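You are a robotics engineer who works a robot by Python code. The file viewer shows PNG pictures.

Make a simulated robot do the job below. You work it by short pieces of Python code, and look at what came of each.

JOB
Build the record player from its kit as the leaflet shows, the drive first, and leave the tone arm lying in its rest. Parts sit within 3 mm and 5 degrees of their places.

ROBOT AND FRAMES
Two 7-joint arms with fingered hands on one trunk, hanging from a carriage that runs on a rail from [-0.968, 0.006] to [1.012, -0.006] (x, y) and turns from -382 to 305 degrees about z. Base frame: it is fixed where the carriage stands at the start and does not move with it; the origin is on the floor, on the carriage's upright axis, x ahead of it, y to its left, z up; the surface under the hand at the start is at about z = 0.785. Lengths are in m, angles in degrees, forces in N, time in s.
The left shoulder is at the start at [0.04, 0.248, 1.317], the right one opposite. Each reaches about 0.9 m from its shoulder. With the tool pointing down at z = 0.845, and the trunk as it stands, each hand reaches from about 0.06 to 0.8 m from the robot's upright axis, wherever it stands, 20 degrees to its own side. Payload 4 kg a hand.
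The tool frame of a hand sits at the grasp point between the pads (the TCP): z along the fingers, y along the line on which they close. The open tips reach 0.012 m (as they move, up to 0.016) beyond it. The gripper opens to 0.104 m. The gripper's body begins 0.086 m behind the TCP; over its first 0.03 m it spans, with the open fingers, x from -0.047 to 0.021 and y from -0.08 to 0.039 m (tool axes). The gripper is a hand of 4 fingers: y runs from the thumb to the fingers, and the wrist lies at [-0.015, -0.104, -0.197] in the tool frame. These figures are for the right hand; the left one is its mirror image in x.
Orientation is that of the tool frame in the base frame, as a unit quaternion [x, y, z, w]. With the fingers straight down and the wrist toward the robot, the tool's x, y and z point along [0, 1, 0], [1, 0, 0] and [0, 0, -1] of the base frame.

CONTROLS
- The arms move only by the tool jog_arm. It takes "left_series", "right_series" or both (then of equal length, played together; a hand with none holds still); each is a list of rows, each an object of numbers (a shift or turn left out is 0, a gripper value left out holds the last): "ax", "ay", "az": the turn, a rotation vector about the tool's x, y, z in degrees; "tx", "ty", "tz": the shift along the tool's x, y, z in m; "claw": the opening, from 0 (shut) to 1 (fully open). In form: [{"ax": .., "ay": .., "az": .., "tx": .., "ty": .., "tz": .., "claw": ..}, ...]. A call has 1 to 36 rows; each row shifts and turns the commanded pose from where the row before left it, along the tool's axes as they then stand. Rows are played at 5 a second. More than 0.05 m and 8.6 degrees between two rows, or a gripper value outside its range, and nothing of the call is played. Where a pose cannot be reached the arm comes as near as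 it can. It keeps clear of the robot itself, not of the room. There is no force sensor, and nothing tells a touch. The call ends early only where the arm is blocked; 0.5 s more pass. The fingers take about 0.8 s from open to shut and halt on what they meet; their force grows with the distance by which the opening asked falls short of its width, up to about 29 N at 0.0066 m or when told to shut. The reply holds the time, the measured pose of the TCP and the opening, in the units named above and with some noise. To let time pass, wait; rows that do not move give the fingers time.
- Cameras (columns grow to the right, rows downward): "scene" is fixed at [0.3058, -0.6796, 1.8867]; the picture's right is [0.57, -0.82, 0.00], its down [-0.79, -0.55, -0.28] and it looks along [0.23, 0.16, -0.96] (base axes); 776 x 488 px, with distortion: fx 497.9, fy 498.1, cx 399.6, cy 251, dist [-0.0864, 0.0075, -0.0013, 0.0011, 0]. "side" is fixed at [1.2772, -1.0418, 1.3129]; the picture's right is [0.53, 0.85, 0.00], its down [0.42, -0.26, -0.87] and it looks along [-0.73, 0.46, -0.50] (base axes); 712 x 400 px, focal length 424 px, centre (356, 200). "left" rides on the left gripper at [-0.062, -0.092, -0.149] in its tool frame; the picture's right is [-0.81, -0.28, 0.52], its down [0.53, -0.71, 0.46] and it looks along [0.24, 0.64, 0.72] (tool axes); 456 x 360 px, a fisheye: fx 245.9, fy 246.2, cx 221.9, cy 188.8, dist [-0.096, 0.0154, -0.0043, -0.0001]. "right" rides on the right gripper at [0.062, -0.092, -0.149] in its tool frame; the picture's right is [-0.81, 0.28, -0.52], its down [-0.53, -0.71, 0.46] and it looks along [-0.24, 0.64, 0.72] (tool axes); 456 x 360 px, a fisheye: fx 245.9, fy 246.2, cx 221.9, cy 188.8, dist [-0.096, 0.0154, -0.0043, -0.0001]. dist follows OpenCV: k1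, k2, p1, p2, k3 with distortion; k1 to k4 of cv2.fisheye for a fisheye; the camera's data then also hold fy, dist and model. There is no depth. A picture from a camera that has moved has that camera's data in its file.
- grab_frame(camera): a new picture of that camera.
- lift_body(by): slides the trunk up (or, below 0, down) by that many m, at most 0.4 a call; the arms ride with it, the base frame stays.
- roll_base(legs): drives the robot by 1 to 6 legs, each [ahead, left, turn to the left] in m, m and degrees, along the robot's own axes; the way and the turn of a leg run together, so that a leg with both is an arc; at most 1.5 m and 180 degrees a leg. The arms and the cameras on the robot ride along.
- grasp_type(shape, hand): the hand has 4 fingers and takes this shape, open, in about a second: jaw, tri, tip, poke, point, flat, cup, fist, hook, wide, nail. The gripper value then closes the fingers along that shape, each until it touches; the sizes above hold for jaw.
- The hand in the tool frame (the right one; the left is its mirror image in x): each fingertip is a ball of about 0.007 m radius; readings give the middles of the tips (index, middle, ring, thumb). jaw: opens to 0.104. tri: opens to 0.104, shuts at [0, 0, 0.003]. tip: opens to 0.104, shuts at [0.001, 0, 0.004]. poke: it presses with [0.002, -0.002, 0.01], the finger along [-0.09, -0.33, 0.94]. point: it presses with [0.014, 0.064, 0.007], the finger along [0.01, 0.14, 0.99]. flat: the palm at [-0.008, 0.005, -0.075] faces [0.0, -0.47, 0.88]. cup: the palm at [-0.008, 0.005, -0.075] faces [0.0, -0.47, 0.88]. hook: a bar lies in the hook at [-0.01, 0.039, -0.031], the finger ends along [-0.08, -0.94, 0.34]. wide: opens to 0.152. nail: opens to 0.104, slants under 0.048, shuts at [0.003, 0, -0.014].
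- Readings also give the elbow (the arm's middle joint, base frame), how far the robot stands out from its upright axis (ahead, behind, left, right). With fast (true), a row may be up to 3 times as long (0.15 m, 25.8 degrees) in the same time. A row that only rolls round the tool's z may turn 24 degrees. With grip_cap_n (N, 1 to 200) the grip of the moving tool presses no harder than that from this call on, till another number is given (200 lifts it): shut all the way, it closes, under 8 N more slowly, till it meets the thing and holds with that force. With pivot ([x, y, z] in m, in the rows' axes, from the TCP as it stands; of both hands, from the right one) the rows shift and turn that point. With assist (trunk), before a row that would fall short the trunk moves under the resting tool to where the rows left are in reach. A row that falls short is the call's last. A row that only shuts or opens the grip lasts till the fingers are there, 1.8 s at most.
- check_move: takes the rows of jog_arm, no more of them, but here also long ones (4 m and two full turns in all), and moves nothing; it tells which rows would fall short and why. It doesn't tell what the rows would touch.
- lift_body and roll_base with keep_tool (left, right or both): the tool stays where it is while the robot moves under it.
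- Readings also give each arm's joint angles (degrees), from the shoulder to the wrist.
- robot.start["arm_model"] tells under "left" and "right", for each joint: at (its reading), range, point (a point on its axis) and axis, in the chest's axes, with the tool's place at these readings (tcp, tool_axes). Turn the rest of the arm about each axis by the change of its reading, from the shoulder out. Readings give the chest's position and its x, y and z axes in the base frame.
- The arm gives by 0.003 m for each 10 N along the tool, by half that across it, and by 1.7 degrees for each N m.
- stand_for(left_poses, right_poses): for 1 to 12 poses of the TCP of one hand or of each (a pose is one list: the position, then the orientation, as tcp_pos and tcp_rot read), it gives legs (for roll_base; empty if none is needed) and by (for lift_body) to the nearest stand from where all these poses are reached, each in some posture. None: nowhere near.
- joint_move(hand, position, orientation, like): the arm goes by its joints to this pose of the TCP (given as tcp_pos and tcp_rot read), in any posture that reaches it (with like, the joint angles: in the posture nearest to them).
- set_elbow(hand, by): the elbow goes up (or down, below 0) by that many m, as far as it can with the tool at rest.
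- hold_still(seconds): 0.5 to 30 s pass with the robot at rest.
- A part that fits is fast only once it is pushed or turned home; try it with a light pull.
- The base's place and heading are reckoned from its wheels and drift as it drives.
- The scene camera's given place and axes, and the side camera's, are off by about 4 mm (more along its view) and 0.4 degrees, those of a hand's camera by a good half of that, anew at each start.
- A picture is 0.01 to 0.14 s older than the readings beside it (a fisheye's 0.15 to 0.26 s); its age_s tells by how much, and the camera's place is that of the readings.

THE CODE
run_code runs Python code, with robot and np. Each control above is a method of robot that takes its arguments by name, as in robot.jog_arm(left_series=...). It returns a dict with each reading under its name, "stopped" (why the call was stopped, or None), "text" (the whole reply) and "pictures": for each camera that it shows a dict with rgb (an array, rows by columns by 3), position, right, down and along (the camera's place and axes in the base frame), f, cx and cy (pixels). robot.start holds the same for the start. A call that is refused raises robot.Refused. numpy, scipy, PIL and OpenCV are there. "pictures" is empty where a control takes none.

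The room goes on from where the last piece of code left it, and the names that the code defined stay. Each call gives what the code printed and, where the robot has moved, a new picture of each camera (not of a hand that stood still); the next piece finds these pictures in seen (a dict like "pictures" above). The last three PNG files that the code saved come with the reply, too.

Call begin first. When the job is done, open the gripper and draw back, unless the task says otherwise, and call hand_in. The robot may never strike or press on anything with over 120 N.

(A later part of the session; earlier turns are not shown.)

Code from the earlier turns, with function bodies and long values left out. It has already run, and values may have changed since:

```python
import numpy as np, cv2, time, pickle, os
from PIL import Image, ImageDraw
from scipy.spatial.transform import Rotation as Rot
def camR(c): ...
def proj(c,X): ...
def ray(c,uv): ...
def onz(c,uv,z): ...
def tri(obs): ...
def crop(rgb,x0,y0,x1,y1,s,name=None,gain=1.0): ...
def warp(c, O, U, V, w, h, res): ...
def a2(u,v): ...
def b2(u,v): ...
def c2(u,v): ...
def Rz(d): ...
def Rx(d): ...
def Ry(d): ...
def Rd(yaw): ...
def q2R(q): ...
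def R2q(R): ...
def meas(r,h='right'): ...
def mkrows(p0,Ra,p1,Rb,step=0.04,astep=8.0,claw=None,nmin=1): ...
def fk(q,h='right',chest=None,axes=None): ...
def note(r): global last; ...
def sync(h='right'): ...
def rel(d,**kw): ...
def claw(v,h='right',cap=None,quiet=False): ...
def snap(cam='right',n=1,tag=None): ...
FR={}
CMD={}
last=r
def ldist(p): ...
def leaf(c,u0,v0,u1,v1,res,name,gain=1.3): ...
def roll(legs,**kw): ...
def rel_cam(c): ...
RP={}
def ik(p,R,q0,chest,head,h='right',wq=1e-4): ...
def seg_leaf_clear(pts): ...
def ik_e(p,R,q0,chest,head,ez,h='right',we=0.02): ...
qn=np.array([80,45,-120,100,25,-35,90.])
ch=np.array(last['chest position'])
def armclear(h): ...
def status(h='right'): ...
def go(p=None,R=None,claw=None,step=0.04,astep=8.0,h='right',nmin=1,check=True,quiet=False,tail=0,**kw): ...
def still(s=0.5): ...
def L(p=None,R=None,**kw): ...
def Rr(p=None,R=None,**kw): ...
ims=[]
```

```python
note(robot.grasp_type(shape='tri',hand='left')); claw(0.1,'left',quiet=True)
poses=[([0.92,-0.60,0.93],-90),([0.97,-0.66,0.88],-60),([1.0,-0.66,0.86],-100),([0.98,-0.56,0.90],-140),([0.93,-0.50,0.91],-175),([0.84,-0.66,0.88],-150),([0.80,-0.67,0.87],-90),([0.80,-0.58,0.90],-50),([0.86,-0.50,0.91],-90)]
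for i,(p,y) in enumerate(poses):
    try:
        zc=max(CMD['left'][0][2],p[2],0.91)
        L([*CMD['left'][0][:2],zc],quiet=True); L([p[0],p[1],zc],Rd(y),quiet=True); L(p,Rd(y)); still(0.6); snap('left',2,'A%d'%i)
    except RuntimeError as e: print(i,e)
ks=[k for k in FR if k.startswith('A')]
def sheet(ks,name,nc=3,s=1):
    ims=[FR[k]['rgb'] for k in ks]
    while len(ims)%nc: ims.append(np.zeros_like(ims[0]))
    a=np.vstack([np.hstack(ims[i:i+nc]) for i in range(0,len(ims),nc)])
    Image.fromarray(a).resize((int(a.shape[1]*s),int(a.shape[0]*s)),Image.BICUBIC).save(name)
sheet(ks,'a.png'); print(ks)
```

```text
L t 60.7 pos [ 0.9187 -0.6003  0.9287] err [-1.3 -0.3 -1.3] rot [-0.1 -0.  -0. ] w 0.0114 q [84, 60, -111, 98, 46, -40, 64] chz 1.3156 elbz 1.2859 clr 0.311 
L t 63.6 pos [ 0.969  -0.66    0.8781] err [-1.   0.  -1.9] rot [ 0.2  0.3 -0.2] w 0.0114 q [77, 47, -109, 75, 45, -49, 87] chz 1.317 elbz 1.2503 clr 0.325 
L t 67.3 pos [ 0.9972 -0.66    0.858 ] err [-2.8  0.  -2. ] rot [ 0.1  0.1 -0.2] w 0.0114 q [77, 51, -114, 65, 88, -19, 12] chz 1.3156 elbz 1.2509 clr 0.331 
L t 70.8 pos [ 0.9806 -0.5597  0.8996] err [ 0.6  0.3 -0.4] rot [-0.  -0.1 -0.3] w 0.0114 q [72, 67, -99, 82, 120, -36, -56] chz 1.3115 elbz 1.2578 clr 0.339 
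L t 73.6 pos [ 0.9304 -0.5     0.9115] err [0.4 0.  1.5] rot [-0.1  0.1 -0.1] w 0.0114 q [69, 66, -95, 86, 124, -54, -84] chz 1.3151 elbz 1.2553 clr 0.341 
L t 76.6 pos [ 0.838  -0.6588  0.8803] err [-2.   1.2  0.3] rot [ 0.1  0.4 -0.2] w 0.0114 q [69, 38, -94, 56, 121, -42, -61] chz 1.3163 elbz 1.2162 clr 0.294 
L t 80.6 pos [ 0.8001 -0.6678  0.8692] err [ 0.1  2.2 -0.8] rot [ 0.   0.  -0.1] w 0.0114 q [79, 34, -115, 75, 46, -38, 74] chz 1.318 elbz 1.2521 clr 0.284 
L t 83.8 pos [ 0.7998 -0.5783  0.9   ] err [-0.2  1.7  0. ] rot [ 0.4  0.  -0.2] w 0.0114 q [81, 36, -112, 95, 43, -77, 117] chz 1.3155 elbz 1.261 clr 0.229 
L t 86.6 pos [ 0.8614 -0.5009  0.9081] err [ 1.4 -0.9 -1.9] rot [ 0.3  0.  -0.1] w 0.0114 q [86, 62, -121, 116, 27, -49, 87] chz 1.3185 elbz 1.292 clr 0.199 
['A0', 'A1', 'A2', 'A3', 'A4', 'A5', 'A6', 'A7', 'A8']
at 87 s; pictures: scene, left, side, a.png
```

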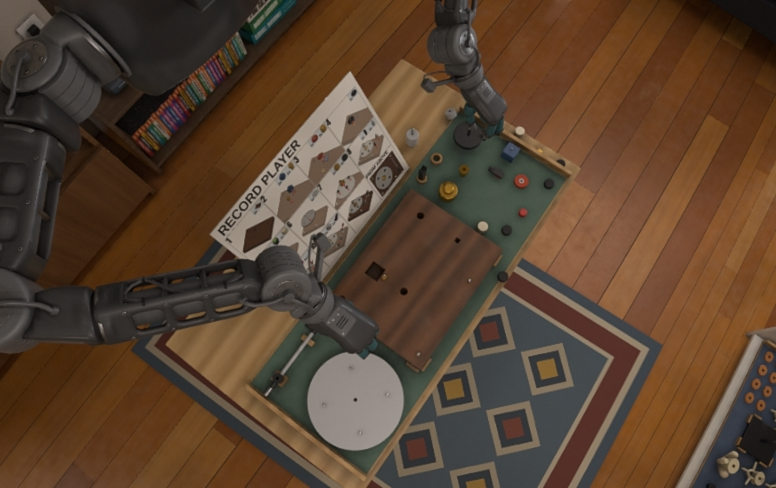

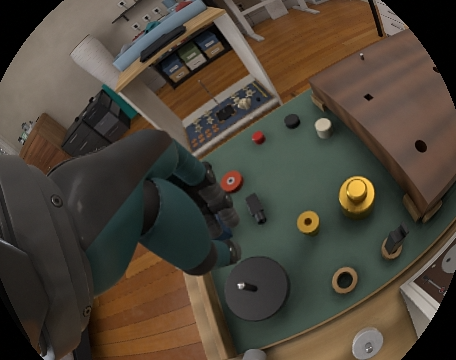

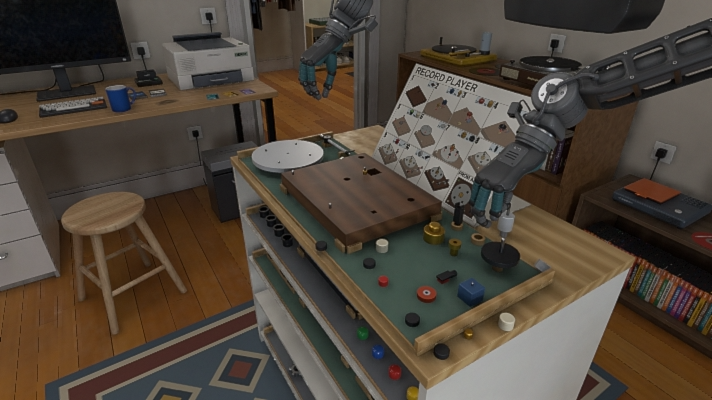

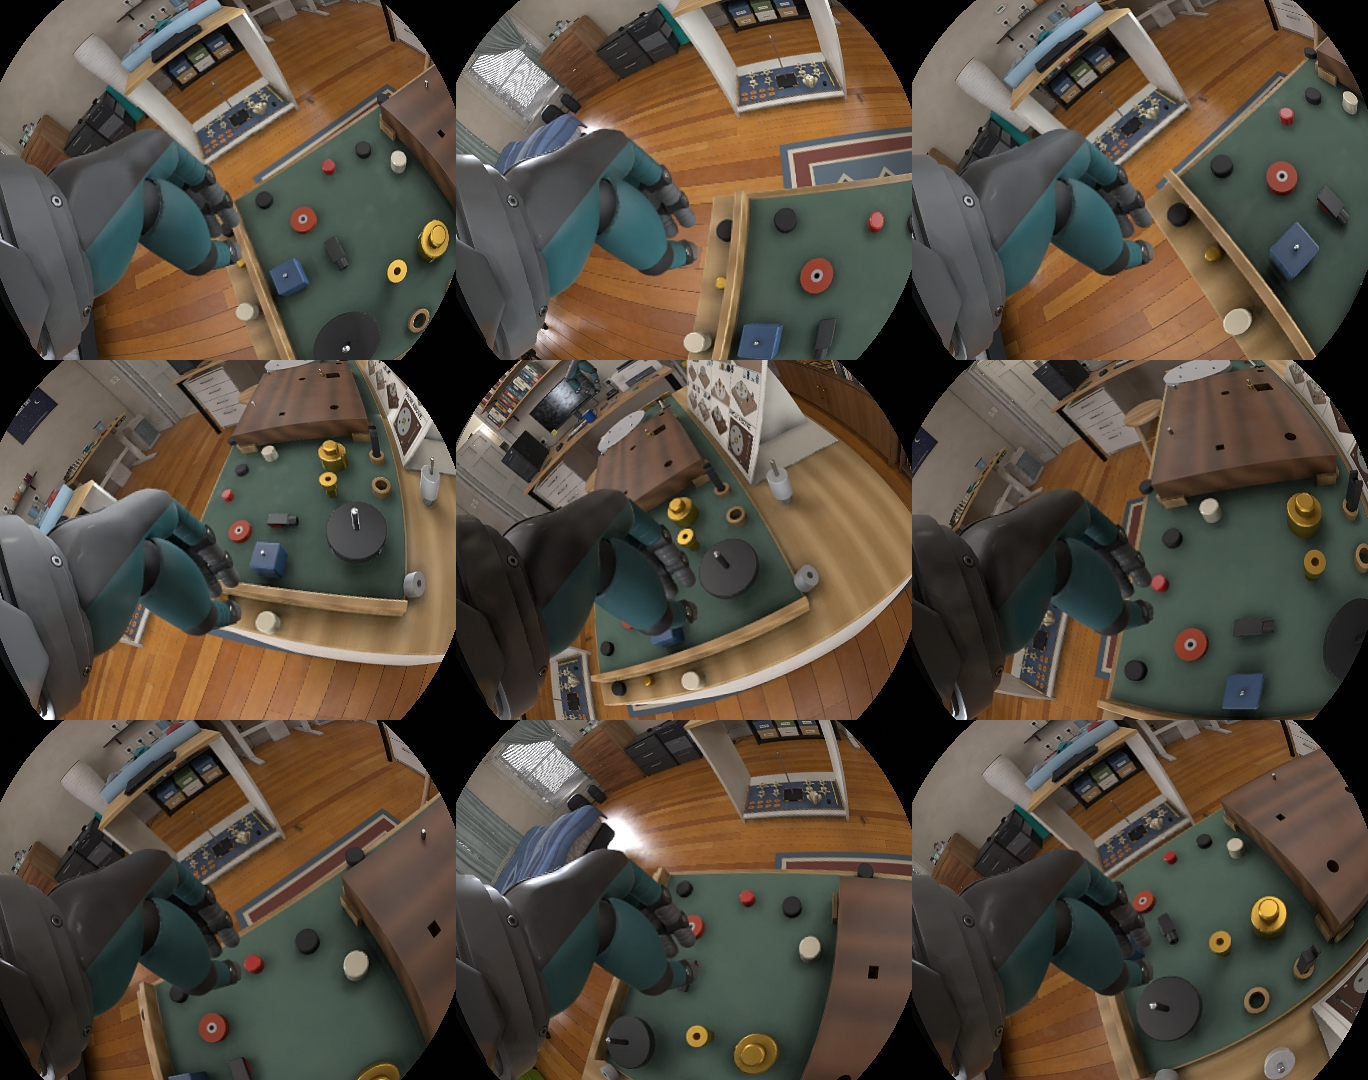

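```python
def vcam(c,X,size=0.07,n=280,gain=1.0,up=(0,0,1.)):
    o=np.asarray(c['position'],float); a=np.asarray(X,float)-o; d=np.linalg.norm(a); a/=d
    r=np.cross(a,up); r/=np.linalg.norm(r); dn=np.cross(a,r)
    v=dict(position=o,right=r,down=dn,along=a,f=n*d/size,cx=(n-1)/2,cy=(n-1)/2)
    uu,vv=np.meshgrid(np.arange(n),np.arange(n))
    dirs=a+((uu-v['cx'])/v['f'])[...,None]*r+((vv-v['cy'])/v['f'])[...,None]*dn
    p=proj(c,o+dirs).astype(np.float32)
    im=cv2.remap(c['rgb'],p[...,0],p[...,1],cv2.INTER_CUBIC)
    if gain!=1: im=(255*np.clip(im/255.,0,1)**(1/gain)).astype(np.uint8)
    v['rgb']=im; return v
def inview(c,X,m=8):
    u=proj(c,X); H,W=c['rgb'].shape[:2]
    if (np.asarray(X)-c['position'])@c['along']<=0: return False
    if c.get('model')=='fisheye' and np.hypot(u[0]-c['cx'],u[1]-c['cy'])>238: return False
    return m<u[0]<W-m and m<u[1]<H-m
def label(im,t):
    im=np.ascontiguousarray(im); cv2.putText(im,t,(3,14),cv2.FONT_HERSHEY_SIMPLEX,0.45,(255,255,0),1,cv2.LINE_AA); return im
def grid(ims,nc,name):
    ims=list(ims)
    while len(ims)%nc: ims.append(np.zeros_like(ims[0]))
    Image.fromarray(np.vstack([np.hstack(ims[i:i+nc]) for i in range(0,len(ims),nc)])).save(name)
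def show(items,name,nc=5,size=0.07,n=280,gain=1.4):
    ims=[]
    for it in items:
        nm,X,ks=it[:3]; sz=it[3] if len(it)>3 else size
        for k in ks: ims.append(label(vcam(FR[k],X,sz,n,gain)['rgb'],nm+' '+k))
    grid(ims,nc,name)
dz=lambda k,d: RP[k]+np.array([0,0,d])
show([('motor',dz('motor',-0.01),['A0','A2','A3','A5','D0']),('bearing',dz('bearing',-0.01),['A0','A3','A5','A8','D0']),('sub',dz('subplatter',0),['A0','A3','A4','A8','D0'],0.1),('cw',dz('cw',-0.005),['A3','A4','A8','S0','D0'])],'a.png')
show([('rest',dz('rest',-0.025),['A3','A4','A5','A8','D0'],0.09),('pillar',dz('pillar',-0.035),['A3','A4','A7','A8','D0'],0.1),('cart',dz('cart',-0.003),['A0','A2','A3','A5','D0'],0.05),('pulley',dz('pulley',-0.005),['A1','A2','A4','S0','D0'],0.05)],'b.png')
```

```text
at 87 s; pictures: a.png, b.png
```

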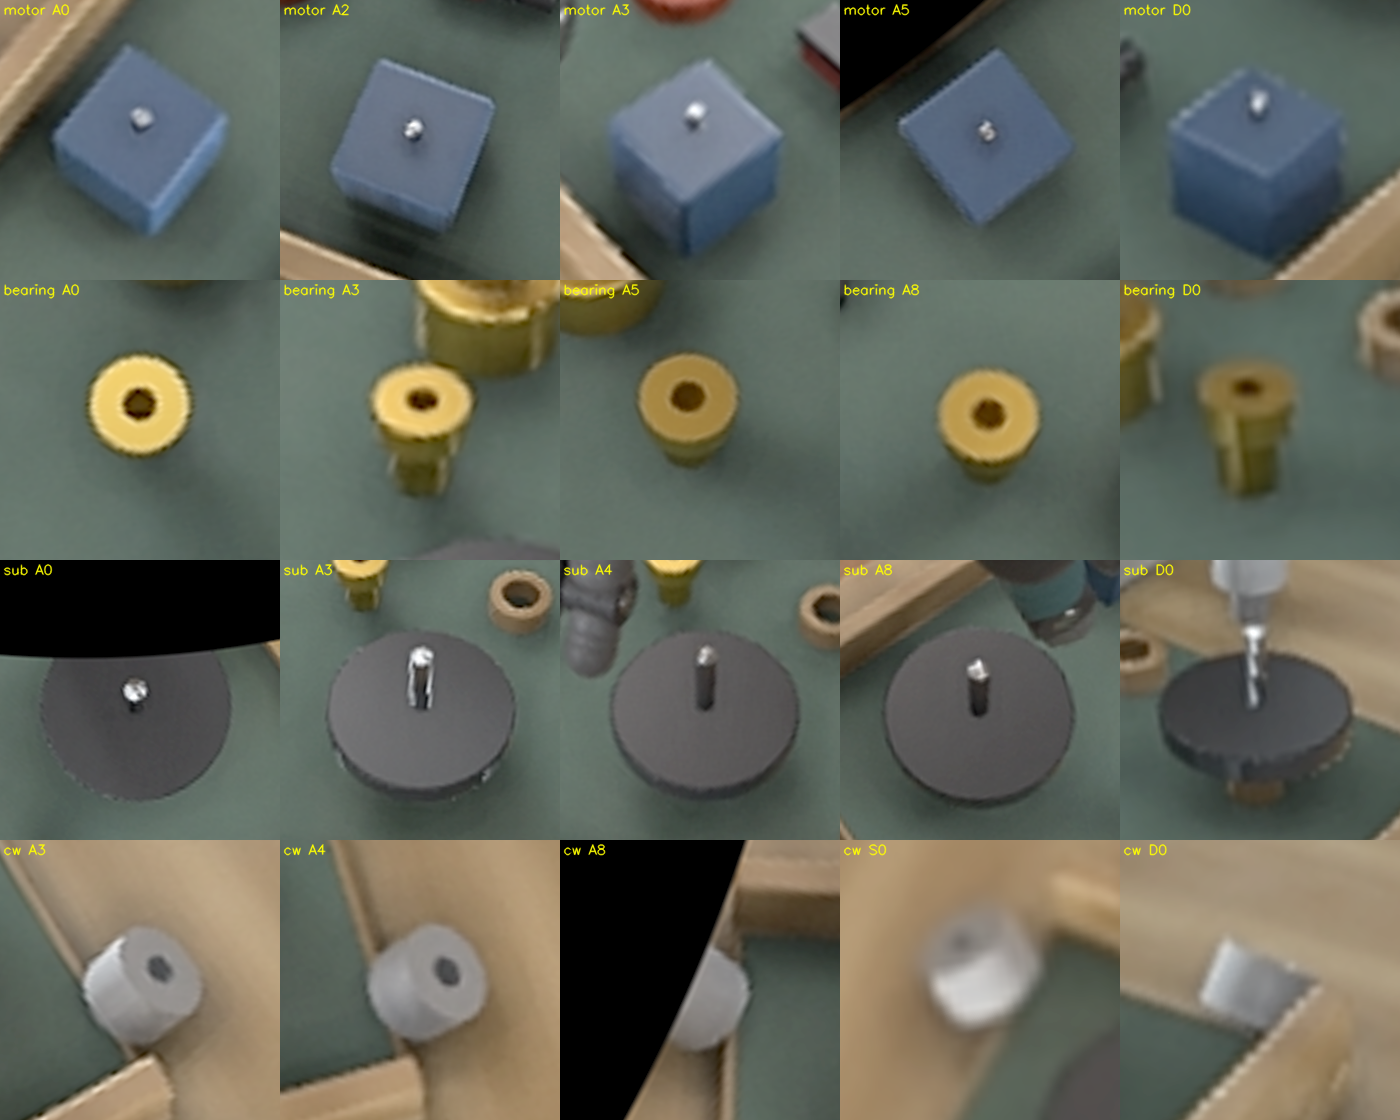

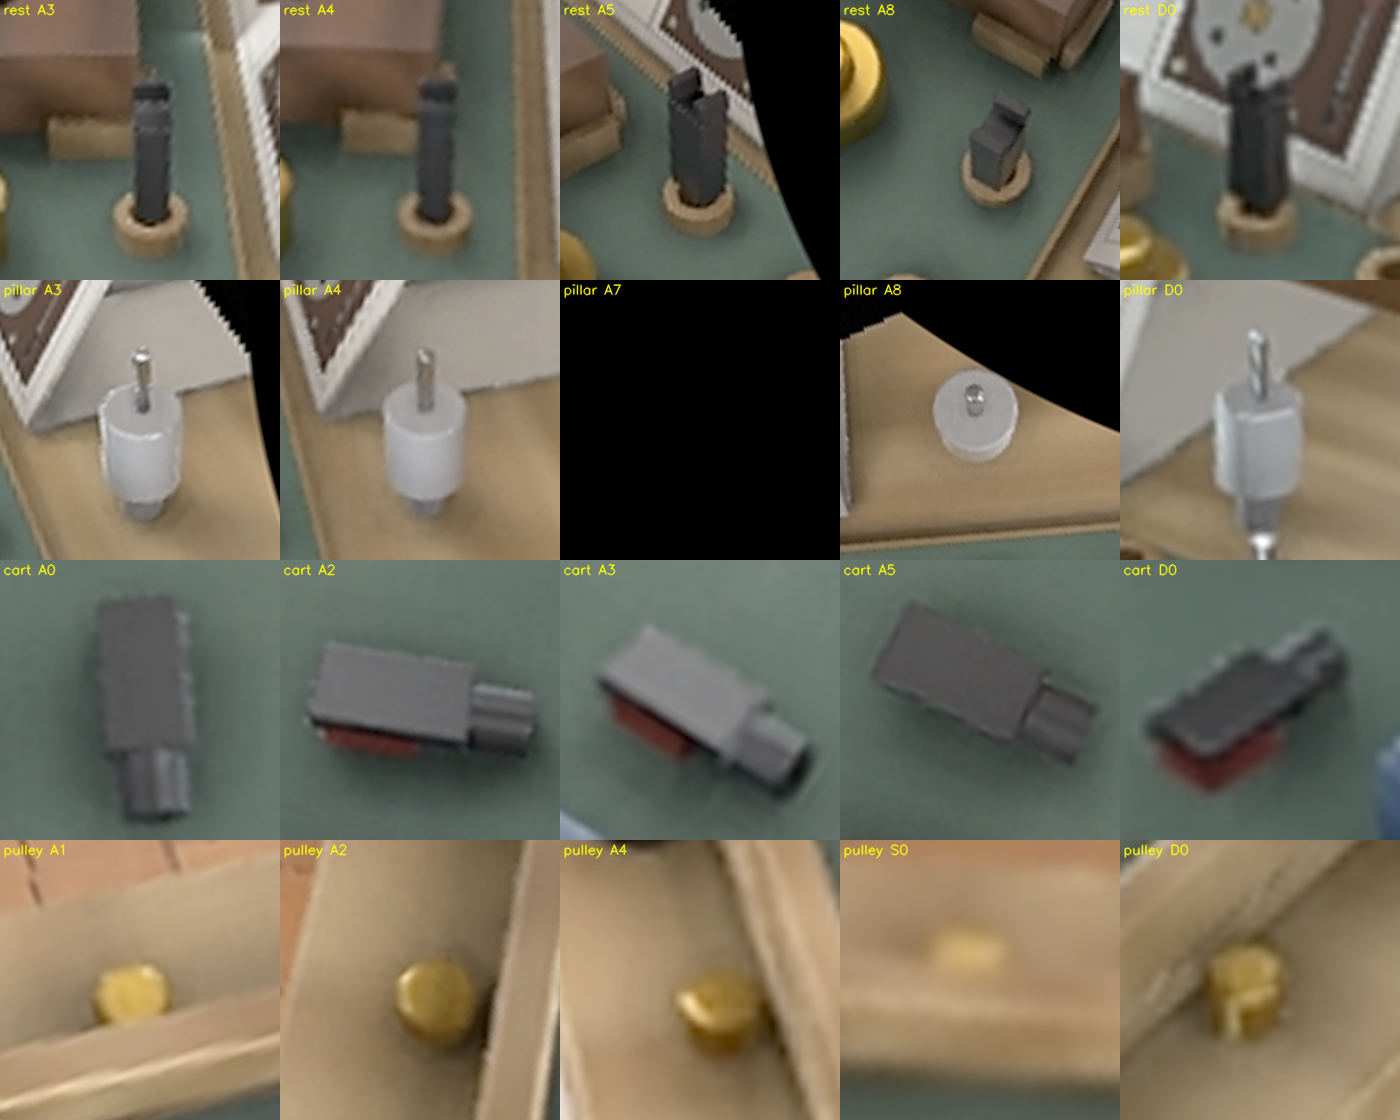

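```python
def survey(h,poses,pre,zmin=0.91):
    ks=[]
    for i,(p,y) in enumerate(poses):
        try:
            zc=max(CMD[h][0][2],p[2],zmin)
            if zc>CMD[h][0][2]+1e-4: go([*CMD[h][0][:2],zc],h=h,quiet=True)
            go([p[0],p[1],zc],Rd(y),h=h,quiet=zc>p[2]+1e-4)
            if zc>p[2]+1e-4: go(p,Rd(y),h=h)
            still(0.6); snap(h,2,pre+'%d'%i); ks.append(pre+'%d'%i)
            if armclear(h)<0.11: print('CLOSE'); break
        except RuntimeError as e: print(i,e)
    return ks
Rr([0.22,-0.56,1.0],Rd(-90))
ks=survey('left',[([0.72,-0.60,0.90],-90),([0.66,-0.56,0.89],-150),([0.58,-0.55,0.89],-150),([0.56,-0.60,0.89],-110),([0.64,-0.66,0.89],-120)],'B',0.89)
L([0.85,-0.58,0.95],Rd(-100))
note(robot.grasp_type(shape='tri',hand='right')); claw(0.1,'right',quiet=True)
ks+=survey('right',[([0.42,-0.55,0.89],-40),([0.44,-0.60,0.89],-80),([0.36,-0.62,0.89],-60),([0.32,-0.54,0.89],-20),([0.28,-0.53,0.89],-90),([0.17,-0.53,0.89],-70),([0.15,-0.48,0.89],-10)],'C',0.89)
sheet(ks,'a.png',3)
```

```text
R t 88.5 pos [ 0.2195 -0.5593  0.999 ] err [-0.5  0.7 -1. ] rot [ 0.   0.  -0.1] w 0.0062 q [89, 73, -108, 106, 56, -43, 49] chz 1.3185 elbz 1.3087 clr 0.276 
L t 90.9 pos [ 0.7178 -0.5997  0.902 ] err [-2.2  0.3  2. ] rot [ 0.3  0.  -0. ] w 0.0114 q [84, 33, -116, 93, 40, -52, 89] chz 1.3129 elbz 1.2708 clr 0.235 
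L t 94.2 pos [ 0.6617 -0.5593  0.8903] err [1.7 0.7 0.3] rot [-0.1  0.2 -0. ] w 0.0114 q [89, 30, -125, 87, 94, -17, -5] chz 1.3144 elbz 1.2926 clr 0.244 
L t 95.8 pos [ 0.5783 -0.5498  0.891 ] err [-1.7  0.2  1. ] rot [-0.   0.2 -0. ] w 0.0114 q [87, 20, -123, 84, 80, -19, 14] chz 1.3185 elbz 1.2834 clr 0.237 
L t 97.8 pos [ 0.5584 -0.5979  0.8903] err [-1.6  2.1  0.3] rot [0.4 0.2 0.1] w 0.0114 q [79, 14, -112, 78, 45, -45, 72] chz 1.3161 elbz 1.2448 clr 0.231 
L t 99.4 pos [ 0.6383 -0.6589  0.8897] err [-1.7  1.1 -0.3] rot [ 0.2 -0.1  0.1] w 0.0114 q [82, 19, -116, 68, 66, -28, 41] chz 1.3158 elbz 1.2558 clr 0.273 
L t 101.6 pos [ 0.8506 -0.5789  0.9484] err [ 0.6  1.1 -1.6] rot [-0.3  0.3 -0.2] w 0.0114 q [89, 58, -115, 104, 46, -40, 63] chz 1.318 elbz 1.2979 clr 0.279 
R t 107.8 pos [ 0.4213 -0.5476  0.8892] err [ 1.3  2.4 -0.8] rot [ 0.5  0.1 -0.2] w 0.0103 q [78, 49, -109, 94, 83, -26, -5] chz 1.3149 elbz 1.2581 clr 0.212 
R t 109.8 pos [ 0.4392 -0.598   0.8901] err [-0.8  2.   0.1] rot [ 0.1  0.1 -0.4] w 0.0103 q [70, 41, -99, 92, 38, -47, 64] chz 1.3146 elbz 1.2196 clr 0.194 
R t 111.4 pos [ 0.3587 -0.6225  0.8871] err [-1.3 -2.5 -2.9] rot [ 0.2  0.2 -0.2] w 0.0103 q [76, 46, -106, 81, 75, -26, 13] chz 1.3182 elbz 1.2511 clr 0.240 
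R t 113.4 pos [ 0.3175 -0.5398  0.8903] err [-2.5  0.2  0.3] rot [0. 0. 0.] w 0.0103 q [67, 57, -94, 83, 116, -43, -65] chz 1.3174 elbz 1.2368 clr 0.252 
R t 116.2 pos [ 0.2791 -0.5284  0.8886] err [-0.9  1.6 -1.4] rot [-0.   0.2 -0.5] w 0.0103 q [66, 66, -98, 106, 32, -44, 68] chz 1.3162 elbz 1.2454 clr 0.181 
R t 118.0 pos [ 0.1673 -0.5297  0.8894] err [-2.7  0.3 -0.6] rot [ 0.4  0.2 -0.1] w 0.0103 q [73, 74, -106, 92, 84, -22, -1] chz 1.3163 elbz 1.2745 clr 0.274 
R t 120.7 pos [ 0.1499 -0.478   0.8909] err [-0.1  2.   0.9] rot [0.1 0.1 0. ] w 0.0103 q [65, 69, -93, 73, 131, -60, -98] chz 1.3136 elbz 1.2523 clr 0.305
at 121 s; pictures: scene, right, left, side, a.png
```

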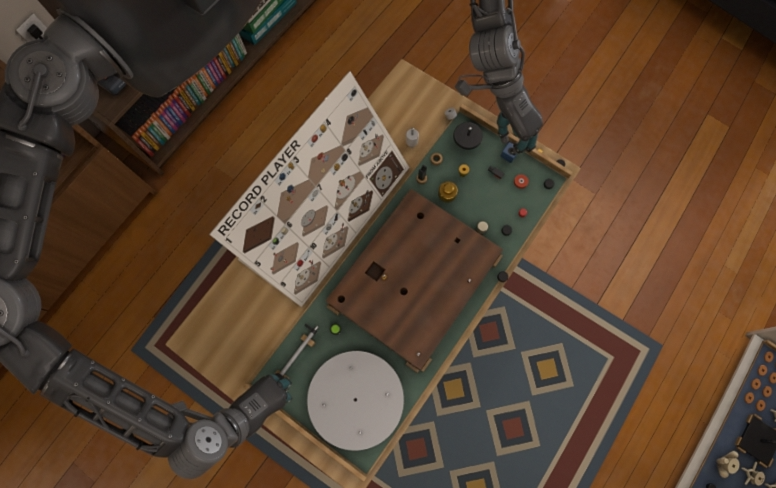

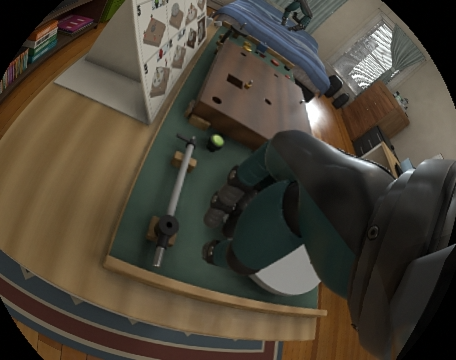

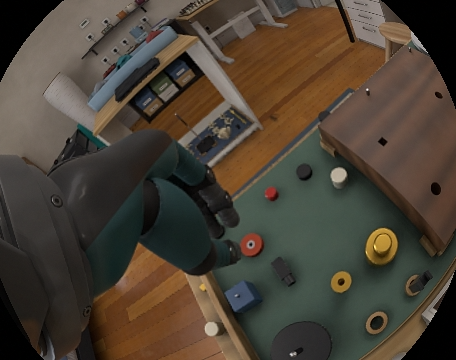

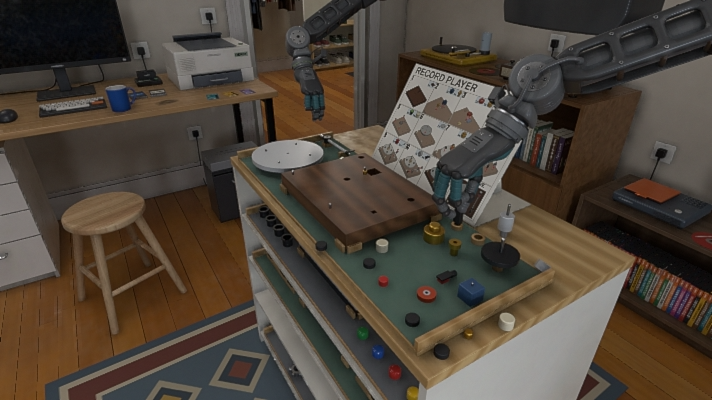

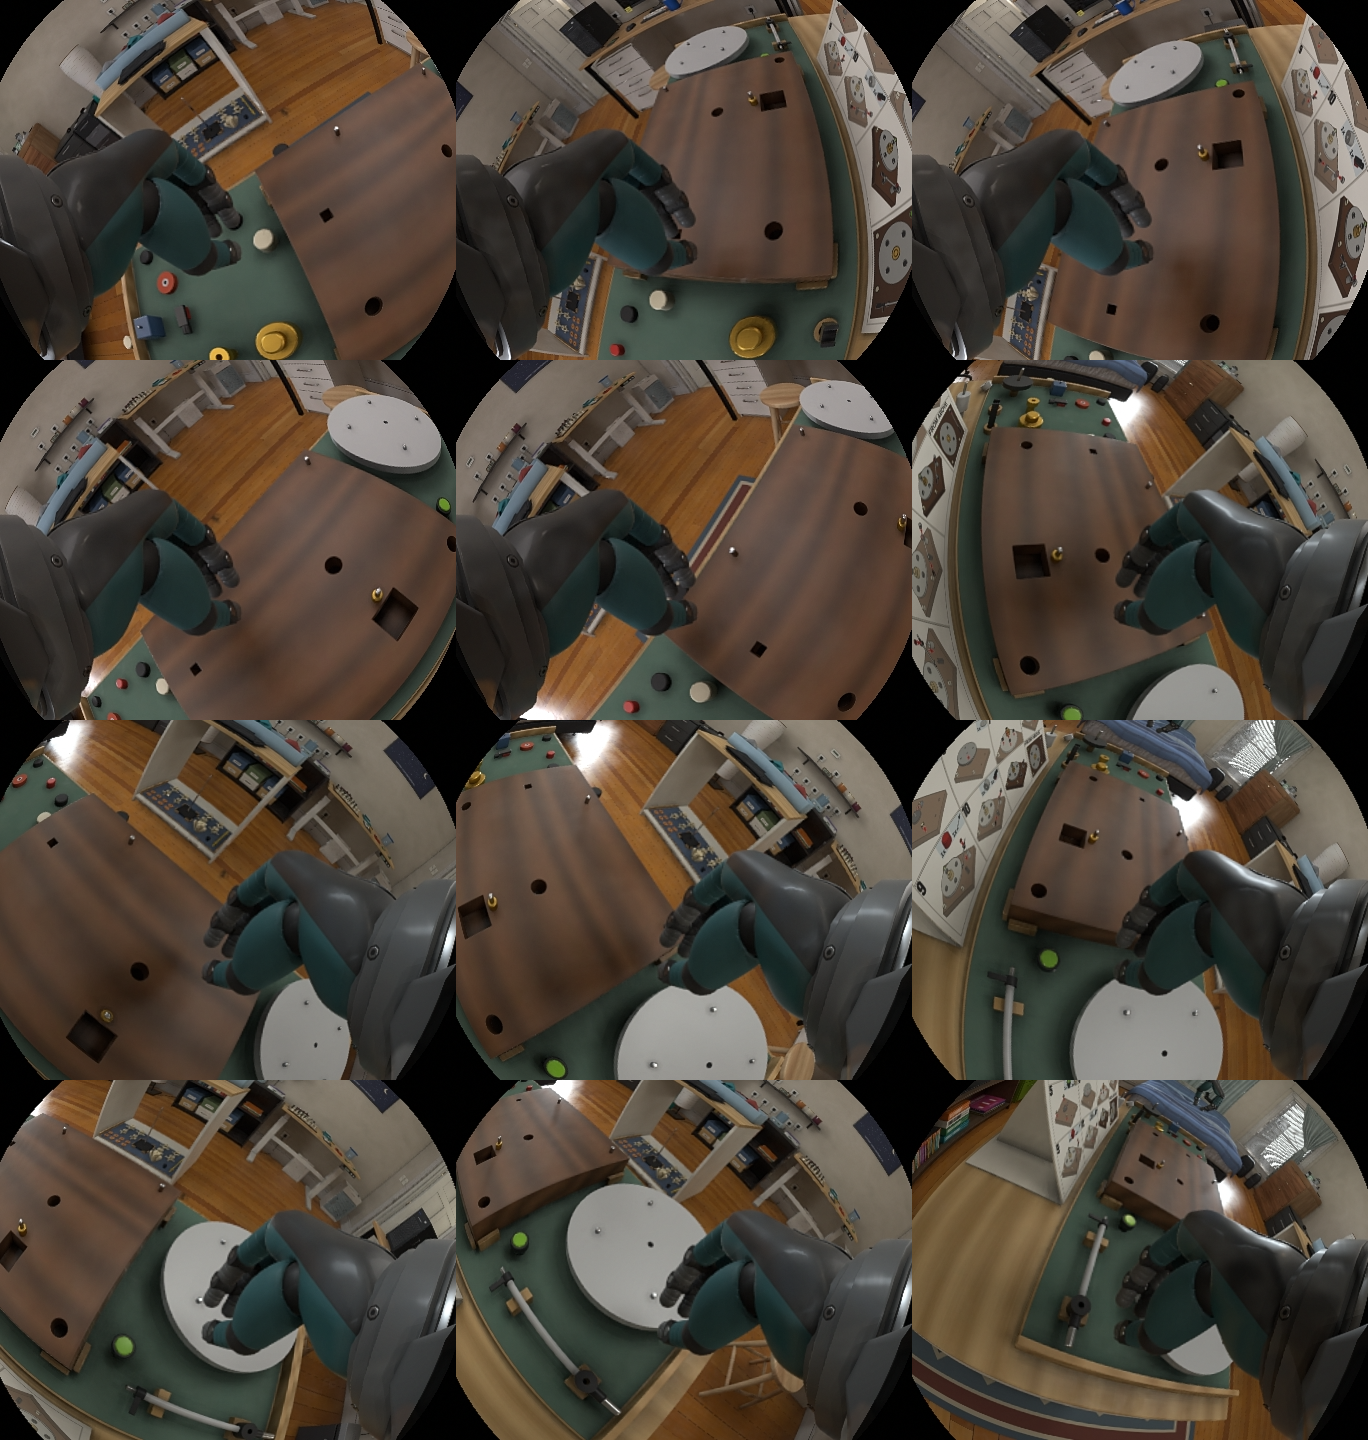

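```python
lib4=r'''
from scipy.ndimage import map_coordinates, gaussian_filter
from scipy.optimize import least_squares
HM={}
def _mask(poly):
    m=np.zeros((360,456),np.uint8); cv2.fillPoly(m,[np.array(poly,np.int32)],1); return m
HM['left']=_mask([(0,150),(60,163),(140,125),(167,127),(217,168),(243,212),(246,265),(202,281),(142,257),(97,297),(92,360),(0,360)])
HM['right']=_mask([(456,155),(390,170),(302,127),(273,128),(226,170),(199,218),(198,264),(245,278),(303,257),(348,297),(350,360),(456,360)])
def valid(c,uv,hand=True):
    H,W=c['rgb'].shape[:2]; u=uv[...,0]; v=uv[...,1]
    ok=(u>3)&(u<W-4)&(v>3)&(v<H-4)
    if c.get('model')=='fisheye':
        ok&=np.hypot(u-c['cx'],v-c['cy'])<236
        if hand and c.get('cam') in HM: ok&=HM[c['cam']][np.clip(v,0,H-1).astype(int),np.clip(u,0,W-1).astype(int)]==0
    return ok
def fimg(c):
    if '_f' not in c: c['_f']=gaussian_filter(c['rgb'].astype(np.float32),(0.5,0.5,0))
    return c['_f']
def samp(c,uv):
    f=fimg(c); sh=uv.shape[:-1]; p=uv.reshape(-1,1,2).astype(np.float32)
    out=[cv2.remap(f,p[i:i+30000,:,0],p[i:i+30000,:,1],cv2.INTER_CUBIC) for i in range(0,len(p),30000)]
    return np.concatenate(out).reshape(sh+(3,))
def basis(a):
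    a=np.asarray(a,float); a=a/np.linalg.norm(a); e=np.array([1.,0,0]) if abs(a[0])<0.9 else np.array([0,1.,0])
    u=e-a*(a@e); u/=np.linalg.norm(u); return u,np.cross(a,u),a
def circ(C,r,a=(0,0,1),n=36,th=None):
    u,v,a=basis(a); th=np.arange(n)*2*np.pi/n if th is None else th
    N=np.cos(th)[:,None]*u+np.sin(th)[:,None]*v
    return np.asarray(C)+r*N, np.cross(a,N)
def seg(A,B,n=8,m=0.12):
    A=np.asarray(A,float);B=np.asarray(B,float); t=np.linspace(m,1-m,n)[:,None]
    return A+(B-A)*t, np.tile((B-A)/np.linalg.norm(B-A),(n,1))
def cat(L): return np.vstack([x[0] for x in L]),np.vstack([x[1] for x in L])
def rect(C,sx,sy,yaw,n=8,m=0.15):
    R=Rz(yaw); cs=[np.asarray(C)+R@np.array([a*sx/2,b*sy/2,0]) for a,b in ((1,1),(-1,1),(-1,-1),(1,-1))]
    return cat([seg(cs[i],cs[(i+1)%4],n,m) for i in range(4)])
def pn(c,P,T):
    uv=proj(c,P); t=proj(c,P+1e-4*T)-uv; t/=np.linalg.norm(t,axis=1,keepdims=True)+1e-12
    return uv,np.stack([t[:,1],-t[:,0]],1)
def grad(c,uv,n):
    return np.linalg.norm(samp(c,uv+0.6*n)-samp(c,uv-0.6*n),axis=-1)
def coarse(c,uv,n,w,step=0.5):
    d=np.arange(-w,w+1e-6,step); off=np.stack(np.meshgrid(d,d),-1).reshape(-1,2)
    g=grad(c,uv[None]+off[:,None],n[None]); s=np.sqrt(g).mean(1); return off[np.argmax(s)]
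def edges(c,uv,n,w=1.5):
    d=np.arange(-w,w+1e-6,0.125); g=grad(c,uv[:,None]+d[None,:,None]*n[:,None],n[:,None])
    gw=g*np.exp(-0.5*(d/(1.3*w))**2); i=np.argmax(gw,1)
    # climb to the true local peak
    for k in range(6):
        ip=np.clip(i+1,0,len(d)-1); im=np.clip(i-1,0,len(d)-1); ar=np.arange(len(i))
        i=np.where(g[ar,ip]>g[ar,i],ip,np.where(g[ar,im]>g[ar,i],im,i))
    s=g[np.arange(len(i)),i]; ok=(i>0)&(i<len(d)-1)
    return d[i],s,ok
def fit2d(c,P,T,wc=6,hand=True,minfrac=0.75):
    uv,n=pn(c,P,T); ok=valid(c,uv,hand)
    if ((P-c['position'])@c['along']).min()<=0 or ok.mean()<minfrac: return None
    uv,n=uv[ok],n[ok]; off=coarse(c,uv,n,wc) if wc else np.zeros(2); g=0
    for it in range(3):
        d,s,k=edges(c,uv+off+g*n,n,1.5 if it==0 else 1.0)
        if k.sum()<8: return None
        A=np.c_[n,np.ones(len(n))][k]; w=np.minimum(s[k]/np.median(s[k]),1.2)
        x=least_squares(lambda x:np.r_[w*(A@x-d[k]),0.3*(x[2]+g)],np.zeros(3),loss='soft_l1',f_scale=0.25).x
        off=off+x[:2]; g+=x[2]
    rms=np.median(np.abs(A@x-d[k]))
    return off,g,rms,k.mean(),np.median(s)
def draw(v,P,col=(0,255,255),r=1):
    uv=proj(v,P).reshape(-1,2); im=v['rgb']=np.ascontiguousarray(v['rgb'])
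    for u in uv:
        if np.isfinite(u).all() and abs(u).max()<5000: cv2.circle(im,(int(round(u[0]*16)),int(round(u[1]*16))),int(r*16*0.8),col,-1,cv2.LINE_AA,4)
def adj(c,dt,dr):
    # world-frame shift and turn (rad) of a camera
    d=dict(c); R=camR(c)@Rot.from_rotvec(dr).as_matrix().T
    d['position']=np.asarray(c['position'])+dt; d['right'],d['down'],d['along']=R; return d
'''
open('lib4.py','w').write(lib4); exec(lib4)
FE={'hole_c':([0.482,-0.565,0.8435],0.0075),'hole_tl':([0.3916,-0.4656,0.844],0.0075),'hole_tr':([0.6445,-0.4961,0.8432],0.0075),
'sq':([0.6444,-0.5959,0.843],('r',0.010)),'mhole':([0.485,-0.490,0.844],('r',0.032)),
'bearing':(RP['bearing'],0.012),'idler':(RP['idler'],0.0165),'knobA':(RP['knobA'],0.0105),'knobB':(RP['knobB'],0.0105),'cap':(RP['cap'],0.0075),
'sub':(RP['subplatter'],0.033),'lamp':([0.34,-0.486,0.82],0.009),'phole':([0.2458,-0.6136,0.8376],0.004),'pad2':(RP['pad2'],0.010),'pad3':(RP['pad3'],0.010)}
FE={k:[np.array(v[0],float),v[1]] for k,v in FE.items()}
def fmodel(k,C=None):
    C=FE[k][0] if C is None else C; s=FE[k][1]
    return rect(C,s[1],s[1],0) if isinstance(s,tuple) else circ(C,s)
keys=[k for k in FR if k[0] in 'ABC']
OBS=[]
for k in keys:
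    c=FR[k]
    for f in FE:
        if not inview(c,FE[f][0]) or np.linalg.norm(FE[f][0]-c['position'])>0.42: continue
        res=fit2d(c,*fmodel(f),wc=7)
        if res is None: continue
        off,g,rms,fr,s=res
        OBS.append((k,f,proj(c,FE[f][0])+off,g,rms,fr,s,off))
for f in FE:
    o=[x for x in OBS if x[1]==f]
    if len(o)<2: print(f,len(o)); continue
    X,e=tri([(FR[x[0]],x[2]) for x in o])
    print(f,X,'g',np.round(np.median([x[3] for x in o]),2),' '.join('%s(%.1f,%.1f)'%(x[0],a[0],a[1]) for x,a in zip(o,e)))
```

```text
hole_c [ 0.4779 -0.5666  0.836 ] g -0.56 B0(-0.4,-0.7) B1(0.1,1.6) B2(-0.5,-0.9) B3(-0.2,-1.7) B4(0.1,-0.9) C0(-1.1,0.2) C1(-1.4,1.0) C2(-0.4,0.4) C3(0.8,0.3) C4(0.1,-0.6) C5(-0.8,0.1)
hole_tl [ 0.386  -0.4661  0.8366] g -0.63 B1(-0.1,0.8) B2(-1.0,-0.9) C0(-1.1,0.5) C2(-0.5,0.8) C3(0.6,-0.2) C4(-0.3,-1.0) C5(-1.2,0.2) C6(0.2,0.8)
hole_tr [ 0.642  -0.4969  0.8375] g -0.68 A5(1.2,1.0) A8(0.9,-0.2) B0(-0.2,-1.3) B1(-0.7,1.9) B2(-1.2,-1.7) B4(0.5,-0.9) C0(-0.7,-1.0)
sq [ 0.6417 -0.5975  0.8365] g -0.29 A0(0.4,0.3) A5(1.1,1.6) A6(-0.6,0.3) A7(0.0,-1.9) A8(0.9,0.1) B0(-0.2,-1.0) B2(-0.6,-1.5) B3(-0.2,-1.4) B4(0.1,-1.1) C0(-0.8,-0.1) C1(-1.5,-0.5) C2(-0.4,-0.5)
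mhole [ 0.4789 -0.49    0.8366] g -0.08 B1(-0.2,1.7) B2(-1.3,-0.9) B3(-0.8,-1.9) C0(-0.7,1.5) C1(-1.8,-0.1) C2(-0.1,2.7) C3(0.9,-0.8) C5(-1.1,-0.6)
bearing [ 0.8025 -0.5127  0.8251] g 0.14 A0(0.4,0.3) A3(0.3,-0.5) A5(0.9,1.7) A7(0.2,-1.6) A8(0.8,-0.8)
idler [ 0.8667 -0.6378  0.8036] g 0.27 A0(0.7,0.2) A1(1.0,-0.9) A2(0.3,-0.0) A3(0.1,0.1) A5(0.8,1.4) A6(-0.9,0.1) B0(-0.1,-0.6)
knobA [ 0.7132 -0.6247  0.8106] g -0.72 A0(0.6,0.1) A3(0.4,-0.2) A5(1.1,1.6) A6(-0.6,0.1) A7(0.5,-1.5) A8(1.0,-0.3) B0(0.1,-1.0) B1(-0.2,1.1) B3(-0.1,-1.0) B4(0.2,-0.9) C1(-1.3,-0.5)
knobB [ 0.9807 -0.5641  0.8032] g -0.89 A0(0.4,0.4) A1(0.3,-0.0) A2(-0.1,0.9) A3(0.2,0.1) A4(-0.7,0.2) B0(-0.1,-0.4)
cap [ 0.8001 -0.682   0.8042] g -0.25 A0(0.9,0.8) A1(-0.1,0.6) A2(0.4,1.5) A3(1.0,0.8) A7(0.4,-0.1) A8(-2.6,-4.6) B1(0.7,0.9) B3(0.5,-0.1) B4(0.8,0.1)
sub [ 0.8797 -0.4724  0.8348] g -0.43 A3(0.8,-0.3) A4(-0.5,0.5) A7(-0.4,-0.8) A8(0.9,0.4)
lamp [ 0.3325 -0.4889  0.8166] g 0.24 B2(0.7,0.1) B3(0.1,0.7) C0(-1.9,0.8) C2(-0.5,-0.5) C3(4.8,10.8) C4(-0.3,-2.7) C5(-4.3,-2.4) C6(-0.2,-2.2)
phole [ 0.2361 -0.6154  0.8282] g 0.46 B3(-1.0,-1.6) C1(-0.5,0.4) C2(-0.2,-0.0) C3(2.1,-0.8) C5(-2.3,2.5)
pad2 [ 0.7417 -0.6755  0.8007] g -0.86 A0(0.4,0.8) A2(-0.3,0.9) A3(-3.1,-3.4) A5(0.8,3.4) A6(-0.3,0.6) A7(0.6,-1.1) A8(1.2,0.3) B1(0.6,1.2) B3(0.6,-0.5) B4(0.7,-0.6) C1(-1.1,0.3)
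pad3 [ 0.9001 -0.6956  0.8014] g -1.04 A0(1.7,0.7) A1(2.1,0.5) A2(1.1,1.4) A4(0.9,0.5) A5(-1.9,0.6) A7(-1.5,-2.8)
at 121 s; pictures: none, as the robot has not moved
```

```python
good=[x for x in OBS if x[1] not in('lamp','pad2','pad3','phole') and not (x[0]=='A8' and x[1]=='cap')]
names=sorted({x[1] for x in good}); frs=sorted({x[0] for x in good})
# mean mount
MNT={}
for h in ('left','right'):
    ts=[];Ms=[]
    for k in keys:
        c=FR[k]
        if c['cam']!=h: continue
        p,R=meas(c['read'],h); ts.append(R.T@(c['position']-p)); Ms.append(R.T@camR(c).T)
    Mm=Rot.from_matrix(Ms).mean(); MNT[h]=(np.mean(ts,0),Mm.as_matrix())
    print(h,np.mean(ts,0),np.std(ts,0),np.degrees((Rot.from_matrix(Ms)*Mm.inv()).as_rotvec()).std(0))
def toolpose(c,src):
    h=c['cam']; t,M=MNT[h]
    if src=='cam': R=camR(c).T@M.T; return c['position']-R@t,R
    if src=='tcp': return meas(c['read'],h)
    if src=='fk':
        p,R,_=fk(np.array(c['read'][h+'_joint angles']),h,np.array(c['read']['chest position']),c['read']['chest axes']); return p,R
def camfrom(c,p,R,mx,fx=np.zeros(6)):
    t,M=MNT[c['cam']]; R=Rot.from_rotvec(fx[3:]).as_matrix()@R; p=p+fx[:3]
    Rc_=R@Rot.from_rotvec(mx[3:]).as_matrix()@M
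    d=dict(c); d['position']=p+R@(t+mx[:3]); d['right'],d['down'],d['along']=Rc_.T; return d
def BA(src,sp=None,sr=None):
    tp={k:toolpose(FR[k],src) for k in frs}
    nf=len(frs) if sp else 0
    x0=np.r_[np.concatenate([FE[n][0] for n in names]),np.zeros(12+6*nf)]
    byf={k:[x for x in good if x[0]==k] for k in frs}
    def f(x):
        X=x[:3*len(names)].reshape(-1,3); m=x[3*len(names):3*len(names)+12]; ff=x[3*len(names)+12:].reshape(-1,6); r=[]
        for i,k in enumerate(frs):
            c=camfrom(FR[k],*tp[k],m[:6] if FR[k]['cam']=='left' else m[6:],ff[i] if nf else np.zeros(6))
            r.append((proj(c,X[[names.index(o[1]) for o in byf[k]]])-np.array([o[2] for o in byf[k]])).ravel()/0.2)
        r.append(m/np.tile([.003]*3+[np.radians(.3)]*3,2))
        if nf: r.append((ff/np.array([sp]*3+[np.radians(sr)]*3)).ravel())
        return np.concatenate(r)
    s=least_squares(f,x0,loss='soft_l1',f_scale=2,x_scale=0.001)
    r=s.fun[:2*len(good)]*0.2; m=s.x[3*len(names):3*len(names)+12]
    print(src,sp,'rms px',r.std().round(3),'med',np.median(abs(r)).round(3),'L',m[:3]*1e3,np.degrees(m[3:6]),'R',m[6:9]*1e3,np.degrees(m[9:]))
    if nf:
        ff=s.x[3*len(names)+12:].reshape(-1,6); print('  frame sd mm',ff[:,:3].std(0)*1e3,'deg',np.degrees(ff[:,3:].std(0)))
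    return s
for src in ('cam','tcp','fk'): BA(src)
s=BA('cam',0.0007,0.2)
for n,X in zip(names,s.x[:3*len(names)].reshape(-1,3)): print(n,X)
s2=BA('tcp',0.0007,0.2)
```

```text
left [-0.0616 -0.0931 -0.1482] [0.001  0.0009 0.0009] [0.0745 0.1046 0.0667]
right [ 0.0608 -0.0922 -0.1485] [0.0007 0.0012 0.0011] [0.0646 0.0686 0.0993]
cam None rms px 0.595 med 0.347 L [-0.3335 -0.8172 -0.1245] [ 0.0563 -0.0717  0.3008] R [ 2.257  -5.0734  0.6003] [-0.6434 -0.0456 -0.0364]
tcp None rms px 0.704 med 0.319 L [ 0.8752 -0.1766 -0.3892] [-0.0103 -0.2829  0.2696] R [-0.0239 -0.1614 -3.4989] [0.2559 0.2934 0.0153]
fk None rms px 0.547 med 0.317 L [-0.2999 -1.6906 -0.0579] [-0.4949 -0.1603  0.098 ] R [ 1.4047 -1.1306 -2.8893] [0.0862 0.1397 0.3497]
cam 0.0007 rms px 0.186 med 0.058 L [-0.2377 -0.8855  0.3661] [-0.021  -0.0567  0.1819] R [ 0.6845 -2.6148 -0.0893] [-0.1634  0.2554  0.0245]
  frame sd mm [0.619  0.5383 0.3948] deg [0.083 0.083 0.061]
bearing [ 0.8021 -0.5115  0.8237]
cap [ 0.799  -0.6815  0.8054]
hole_c [ 0.4786 -0.5646  0.837 ]
hole_tl [ 0.3865 -0.4643  0.8367]
hole_tr [ 0.6419 -0.4954  0.8371]
idler [ 0.8663 -0.637   0.8028]
knobA [ 0.7128 -0.6232  0.8109]
knobB [ 0.9805 -0.564   0.8016]
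mhole [ 0.4795 -0.4879  0.8376]
sq [ 0.6414 -0.5956  0.8372]
sub [ 0.8793 -0.472   0.8333]
tcp 0.0007 rms px 0.197 med 0.06 L [ 0.7576 -0.3692  1.0401] [-0.0578 -0.2337  0.2178] R [ 0.9423 -0.8885 -0.9104] [0.0332 0.2024 0.0632]
  frame sd mm [0.5779 0.6202 0.5041] deg [0.0924 0.1393 0.0872]
at 121 s; pictures: none, as the robot has not moved
```

```python
cm={}
for i,(p,y) in enumerate(poses): cm['A%d'%i]=(np.array(p),Rd(y))
for i,(p,y) in enumerate([([0.72,-0.60,0.90],-90),([0.66,-0.56,0.89],-150),([0.58,-0.55,0.89],-150),([0.56,-0.60,0.89],-110),([0.64,-0.66,0.89],-120)]): cm['B%d'%i]=(np.array(p),Rd(y))
for i,(p,y) in enumerate([([0.42,-0.55,0.89],-40),([0.44,-0.60,0.89],-80),([0.36,-0.62,0.89],-60),([0.32,-0.54,0.89],-20),([0.28,-0.53,0.89],-90),([0.17,-0.53,0.89],-70),([0.15,-0.48,0.89],-10)]): cm['C%d'%i]=(np.array(p),Rd(y))
for k in cm: FR[k]['cmd']=cm[k]
_tp=toolpose
def toolpose(c,src):
    if src=='cmd': return c['cmd']
    if src=='avg':
        a=[_tp(c,s) for s in ('cam','tcp','fk')]
        return np.mean([x[0] for x in a],0),Rot.from_matrix([x[1] for x in a]).mean().as_matrix()
    return _tp(c,src)
BA('cmd'); BA('avg')
s=BA('avg',0.0005,0.1)
ff=s.x[3*len(names)+12:].reshape(-1,6)
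for src in ('cam','tcp','fk','cmd','avg'):
    E=[]
    for i,k in enumerate(frs):
        p,R=toolpose(FR[k],'avg'); p=p+ff[i,:3]; R=Rot.from_rotvec(ff[i,3:]).as_matrix()@R
        p2,R2=toolpose(FR[k],src); E.append(np.r_[(p-p2)*1e3,np.degrees(Rot.from_matrix(R@R2.T).as_rotvec())])
    E=np.array(E); print(src,E.mean(0).round(2),E.std(0).round(2))
    if src=='cmd':
        for k,e in zip(frs,E): print('   ',k,e.round(2))
for n,X in zip(names,s.x[:3*len(names)].reshape(-1,3)): print(n,X)
```

```text
cmd None rms px 0.708 med 0.395 L [-0.0027 -0.1881 -0.1559] [-0.1215 -0.1083  0.0255] R [ 1.7627 -0.8749  0.1559] [-0.2416  0.1789  0.3335]
avg None rms px 0.42 med 0.231 L [-0.1618 -0.7048  0.9842] [-0.1177 -0.1344  0.1979] R [ 1.3261 -1.7136 -0.9993] [-0.0167  0.0938  0.1057]
avg 0.0005 rms px 0.211 med 0.059 L [ 0.1724 -0.5037  0.6492] [-0.0659 -0.1557  0.198 ] R [ 1.0571 -1.6584 -0.4539] [-0.0584  0.1914  0.126 ]
  frame sd mm [0.3493 0.3505 0.3009] deg [0.0248 0.0434 0.037 ]
cam [ 0.11 -0.23 -0.   -0.   -0.01 -0.  ] [0.66 0.66 0.58 0.05 0.04 0.05]
tcp [ 0.02  0.01 -0.   -0.   -0.01 -0.  ] [0.68 0.66 0.73 0.06 0.09 0.07]
fk [-0.14  0.2   0.    0.01  0.02  0.  ] [0.84 0.6  0.63 0.05 0.04 0.05]
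cmd [-0.85  0.79 -0.37  0.13  0.11 -0.13] [0.77 0.9  0.64 0.17 0.11 0.14]
    A0 [-0.26  0.32  0.03 -0.12 -0.    0.03]
    A1 [-0.78  0.63 -1.09  0.22  0.17 -0.21]
    A2 [-2.22 -1.17 -1.69  0.13  0.05 -0.29]
    A3 [-0.17 -0.09 -0.39  0.01 -0.13 -0.3 ]
    A4 [-0.42 -0.54  0.11 -0.13  0.03  0.06]
    A5 [-1.3   0.94 -0.31 -0.06  0.18 -0.24]
    A6 [-0.95  1.88 -0.61  0.04  0.03 -0.06]
    A7 [ 0.05  1.65 -0.17  0.27  0.01 -0.15]
    A8 [ 0.32 -0.28 -1.02  0.2   0.17  0.05]
    B0 [-1.59  0.46  0.67  0.21  0.12  0.01]
    B1 [-0.57  2.06 -0.54 -0.14  0.21 -0.15]
    B2 [-2.    1.17  0.14 -0.02  0.23 -0.06]
    B3 [-1.16  1.71 -0.56  0.26  0.13 -0.13]
    B4 [-1.56  1.03 -0.36  0.3  -0.01  0.19]
    C0 [ 0.52  1.52  0.21  0.37  0.06 -0.31]
    C1 [-0.12  1.55 -0.38  0.16  0.13 -0.2 ]
    C2 [-1.66 -0.55 -1.96  0.26  0.38 -0.2 ]
    C3 [-1.24  0.71  0.42  0.19  0.01 -0.17]
    C4 [-0.61  1.37  0.17  0.02  0.22 -0.4 ]
    C5 [-1.87  0.47  0.09  0.47  0.06 -0.07]
    C6 [-0.34  1.77 -0.6   0.17  0.24 -0.14]
avg [-0.   -0.01 -0.    0.   -0.   -0.  ] [0.35 0.35 0.3  0.02 0.04 0.04]
bearing [ 0.8019 -0.5123  0.8233]
cap [ 0.7988 -0.6823  0.8051]
hole_c [ 0.4787 -0.5653  0.8371]
hole_tl [ 0.3869 -0.4648  0.837 ]
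hole_tr [ 0.642  -0.4962  0.8371]
idler [ 0.8661 -0.6377  0.8023]
knobA [ 0.7127 -0.6239  0.8107]
knobB [ 0.9805 -0.5648  0.801 ]
mhole [ 0.4796 -0.4885  0.8377]
sq [ 0.6415 -0.5963  0.8371]
sub [ 0.8791 -0.4729  0.8326]
at 121 s; pictures: none, as the robot has not moved
```

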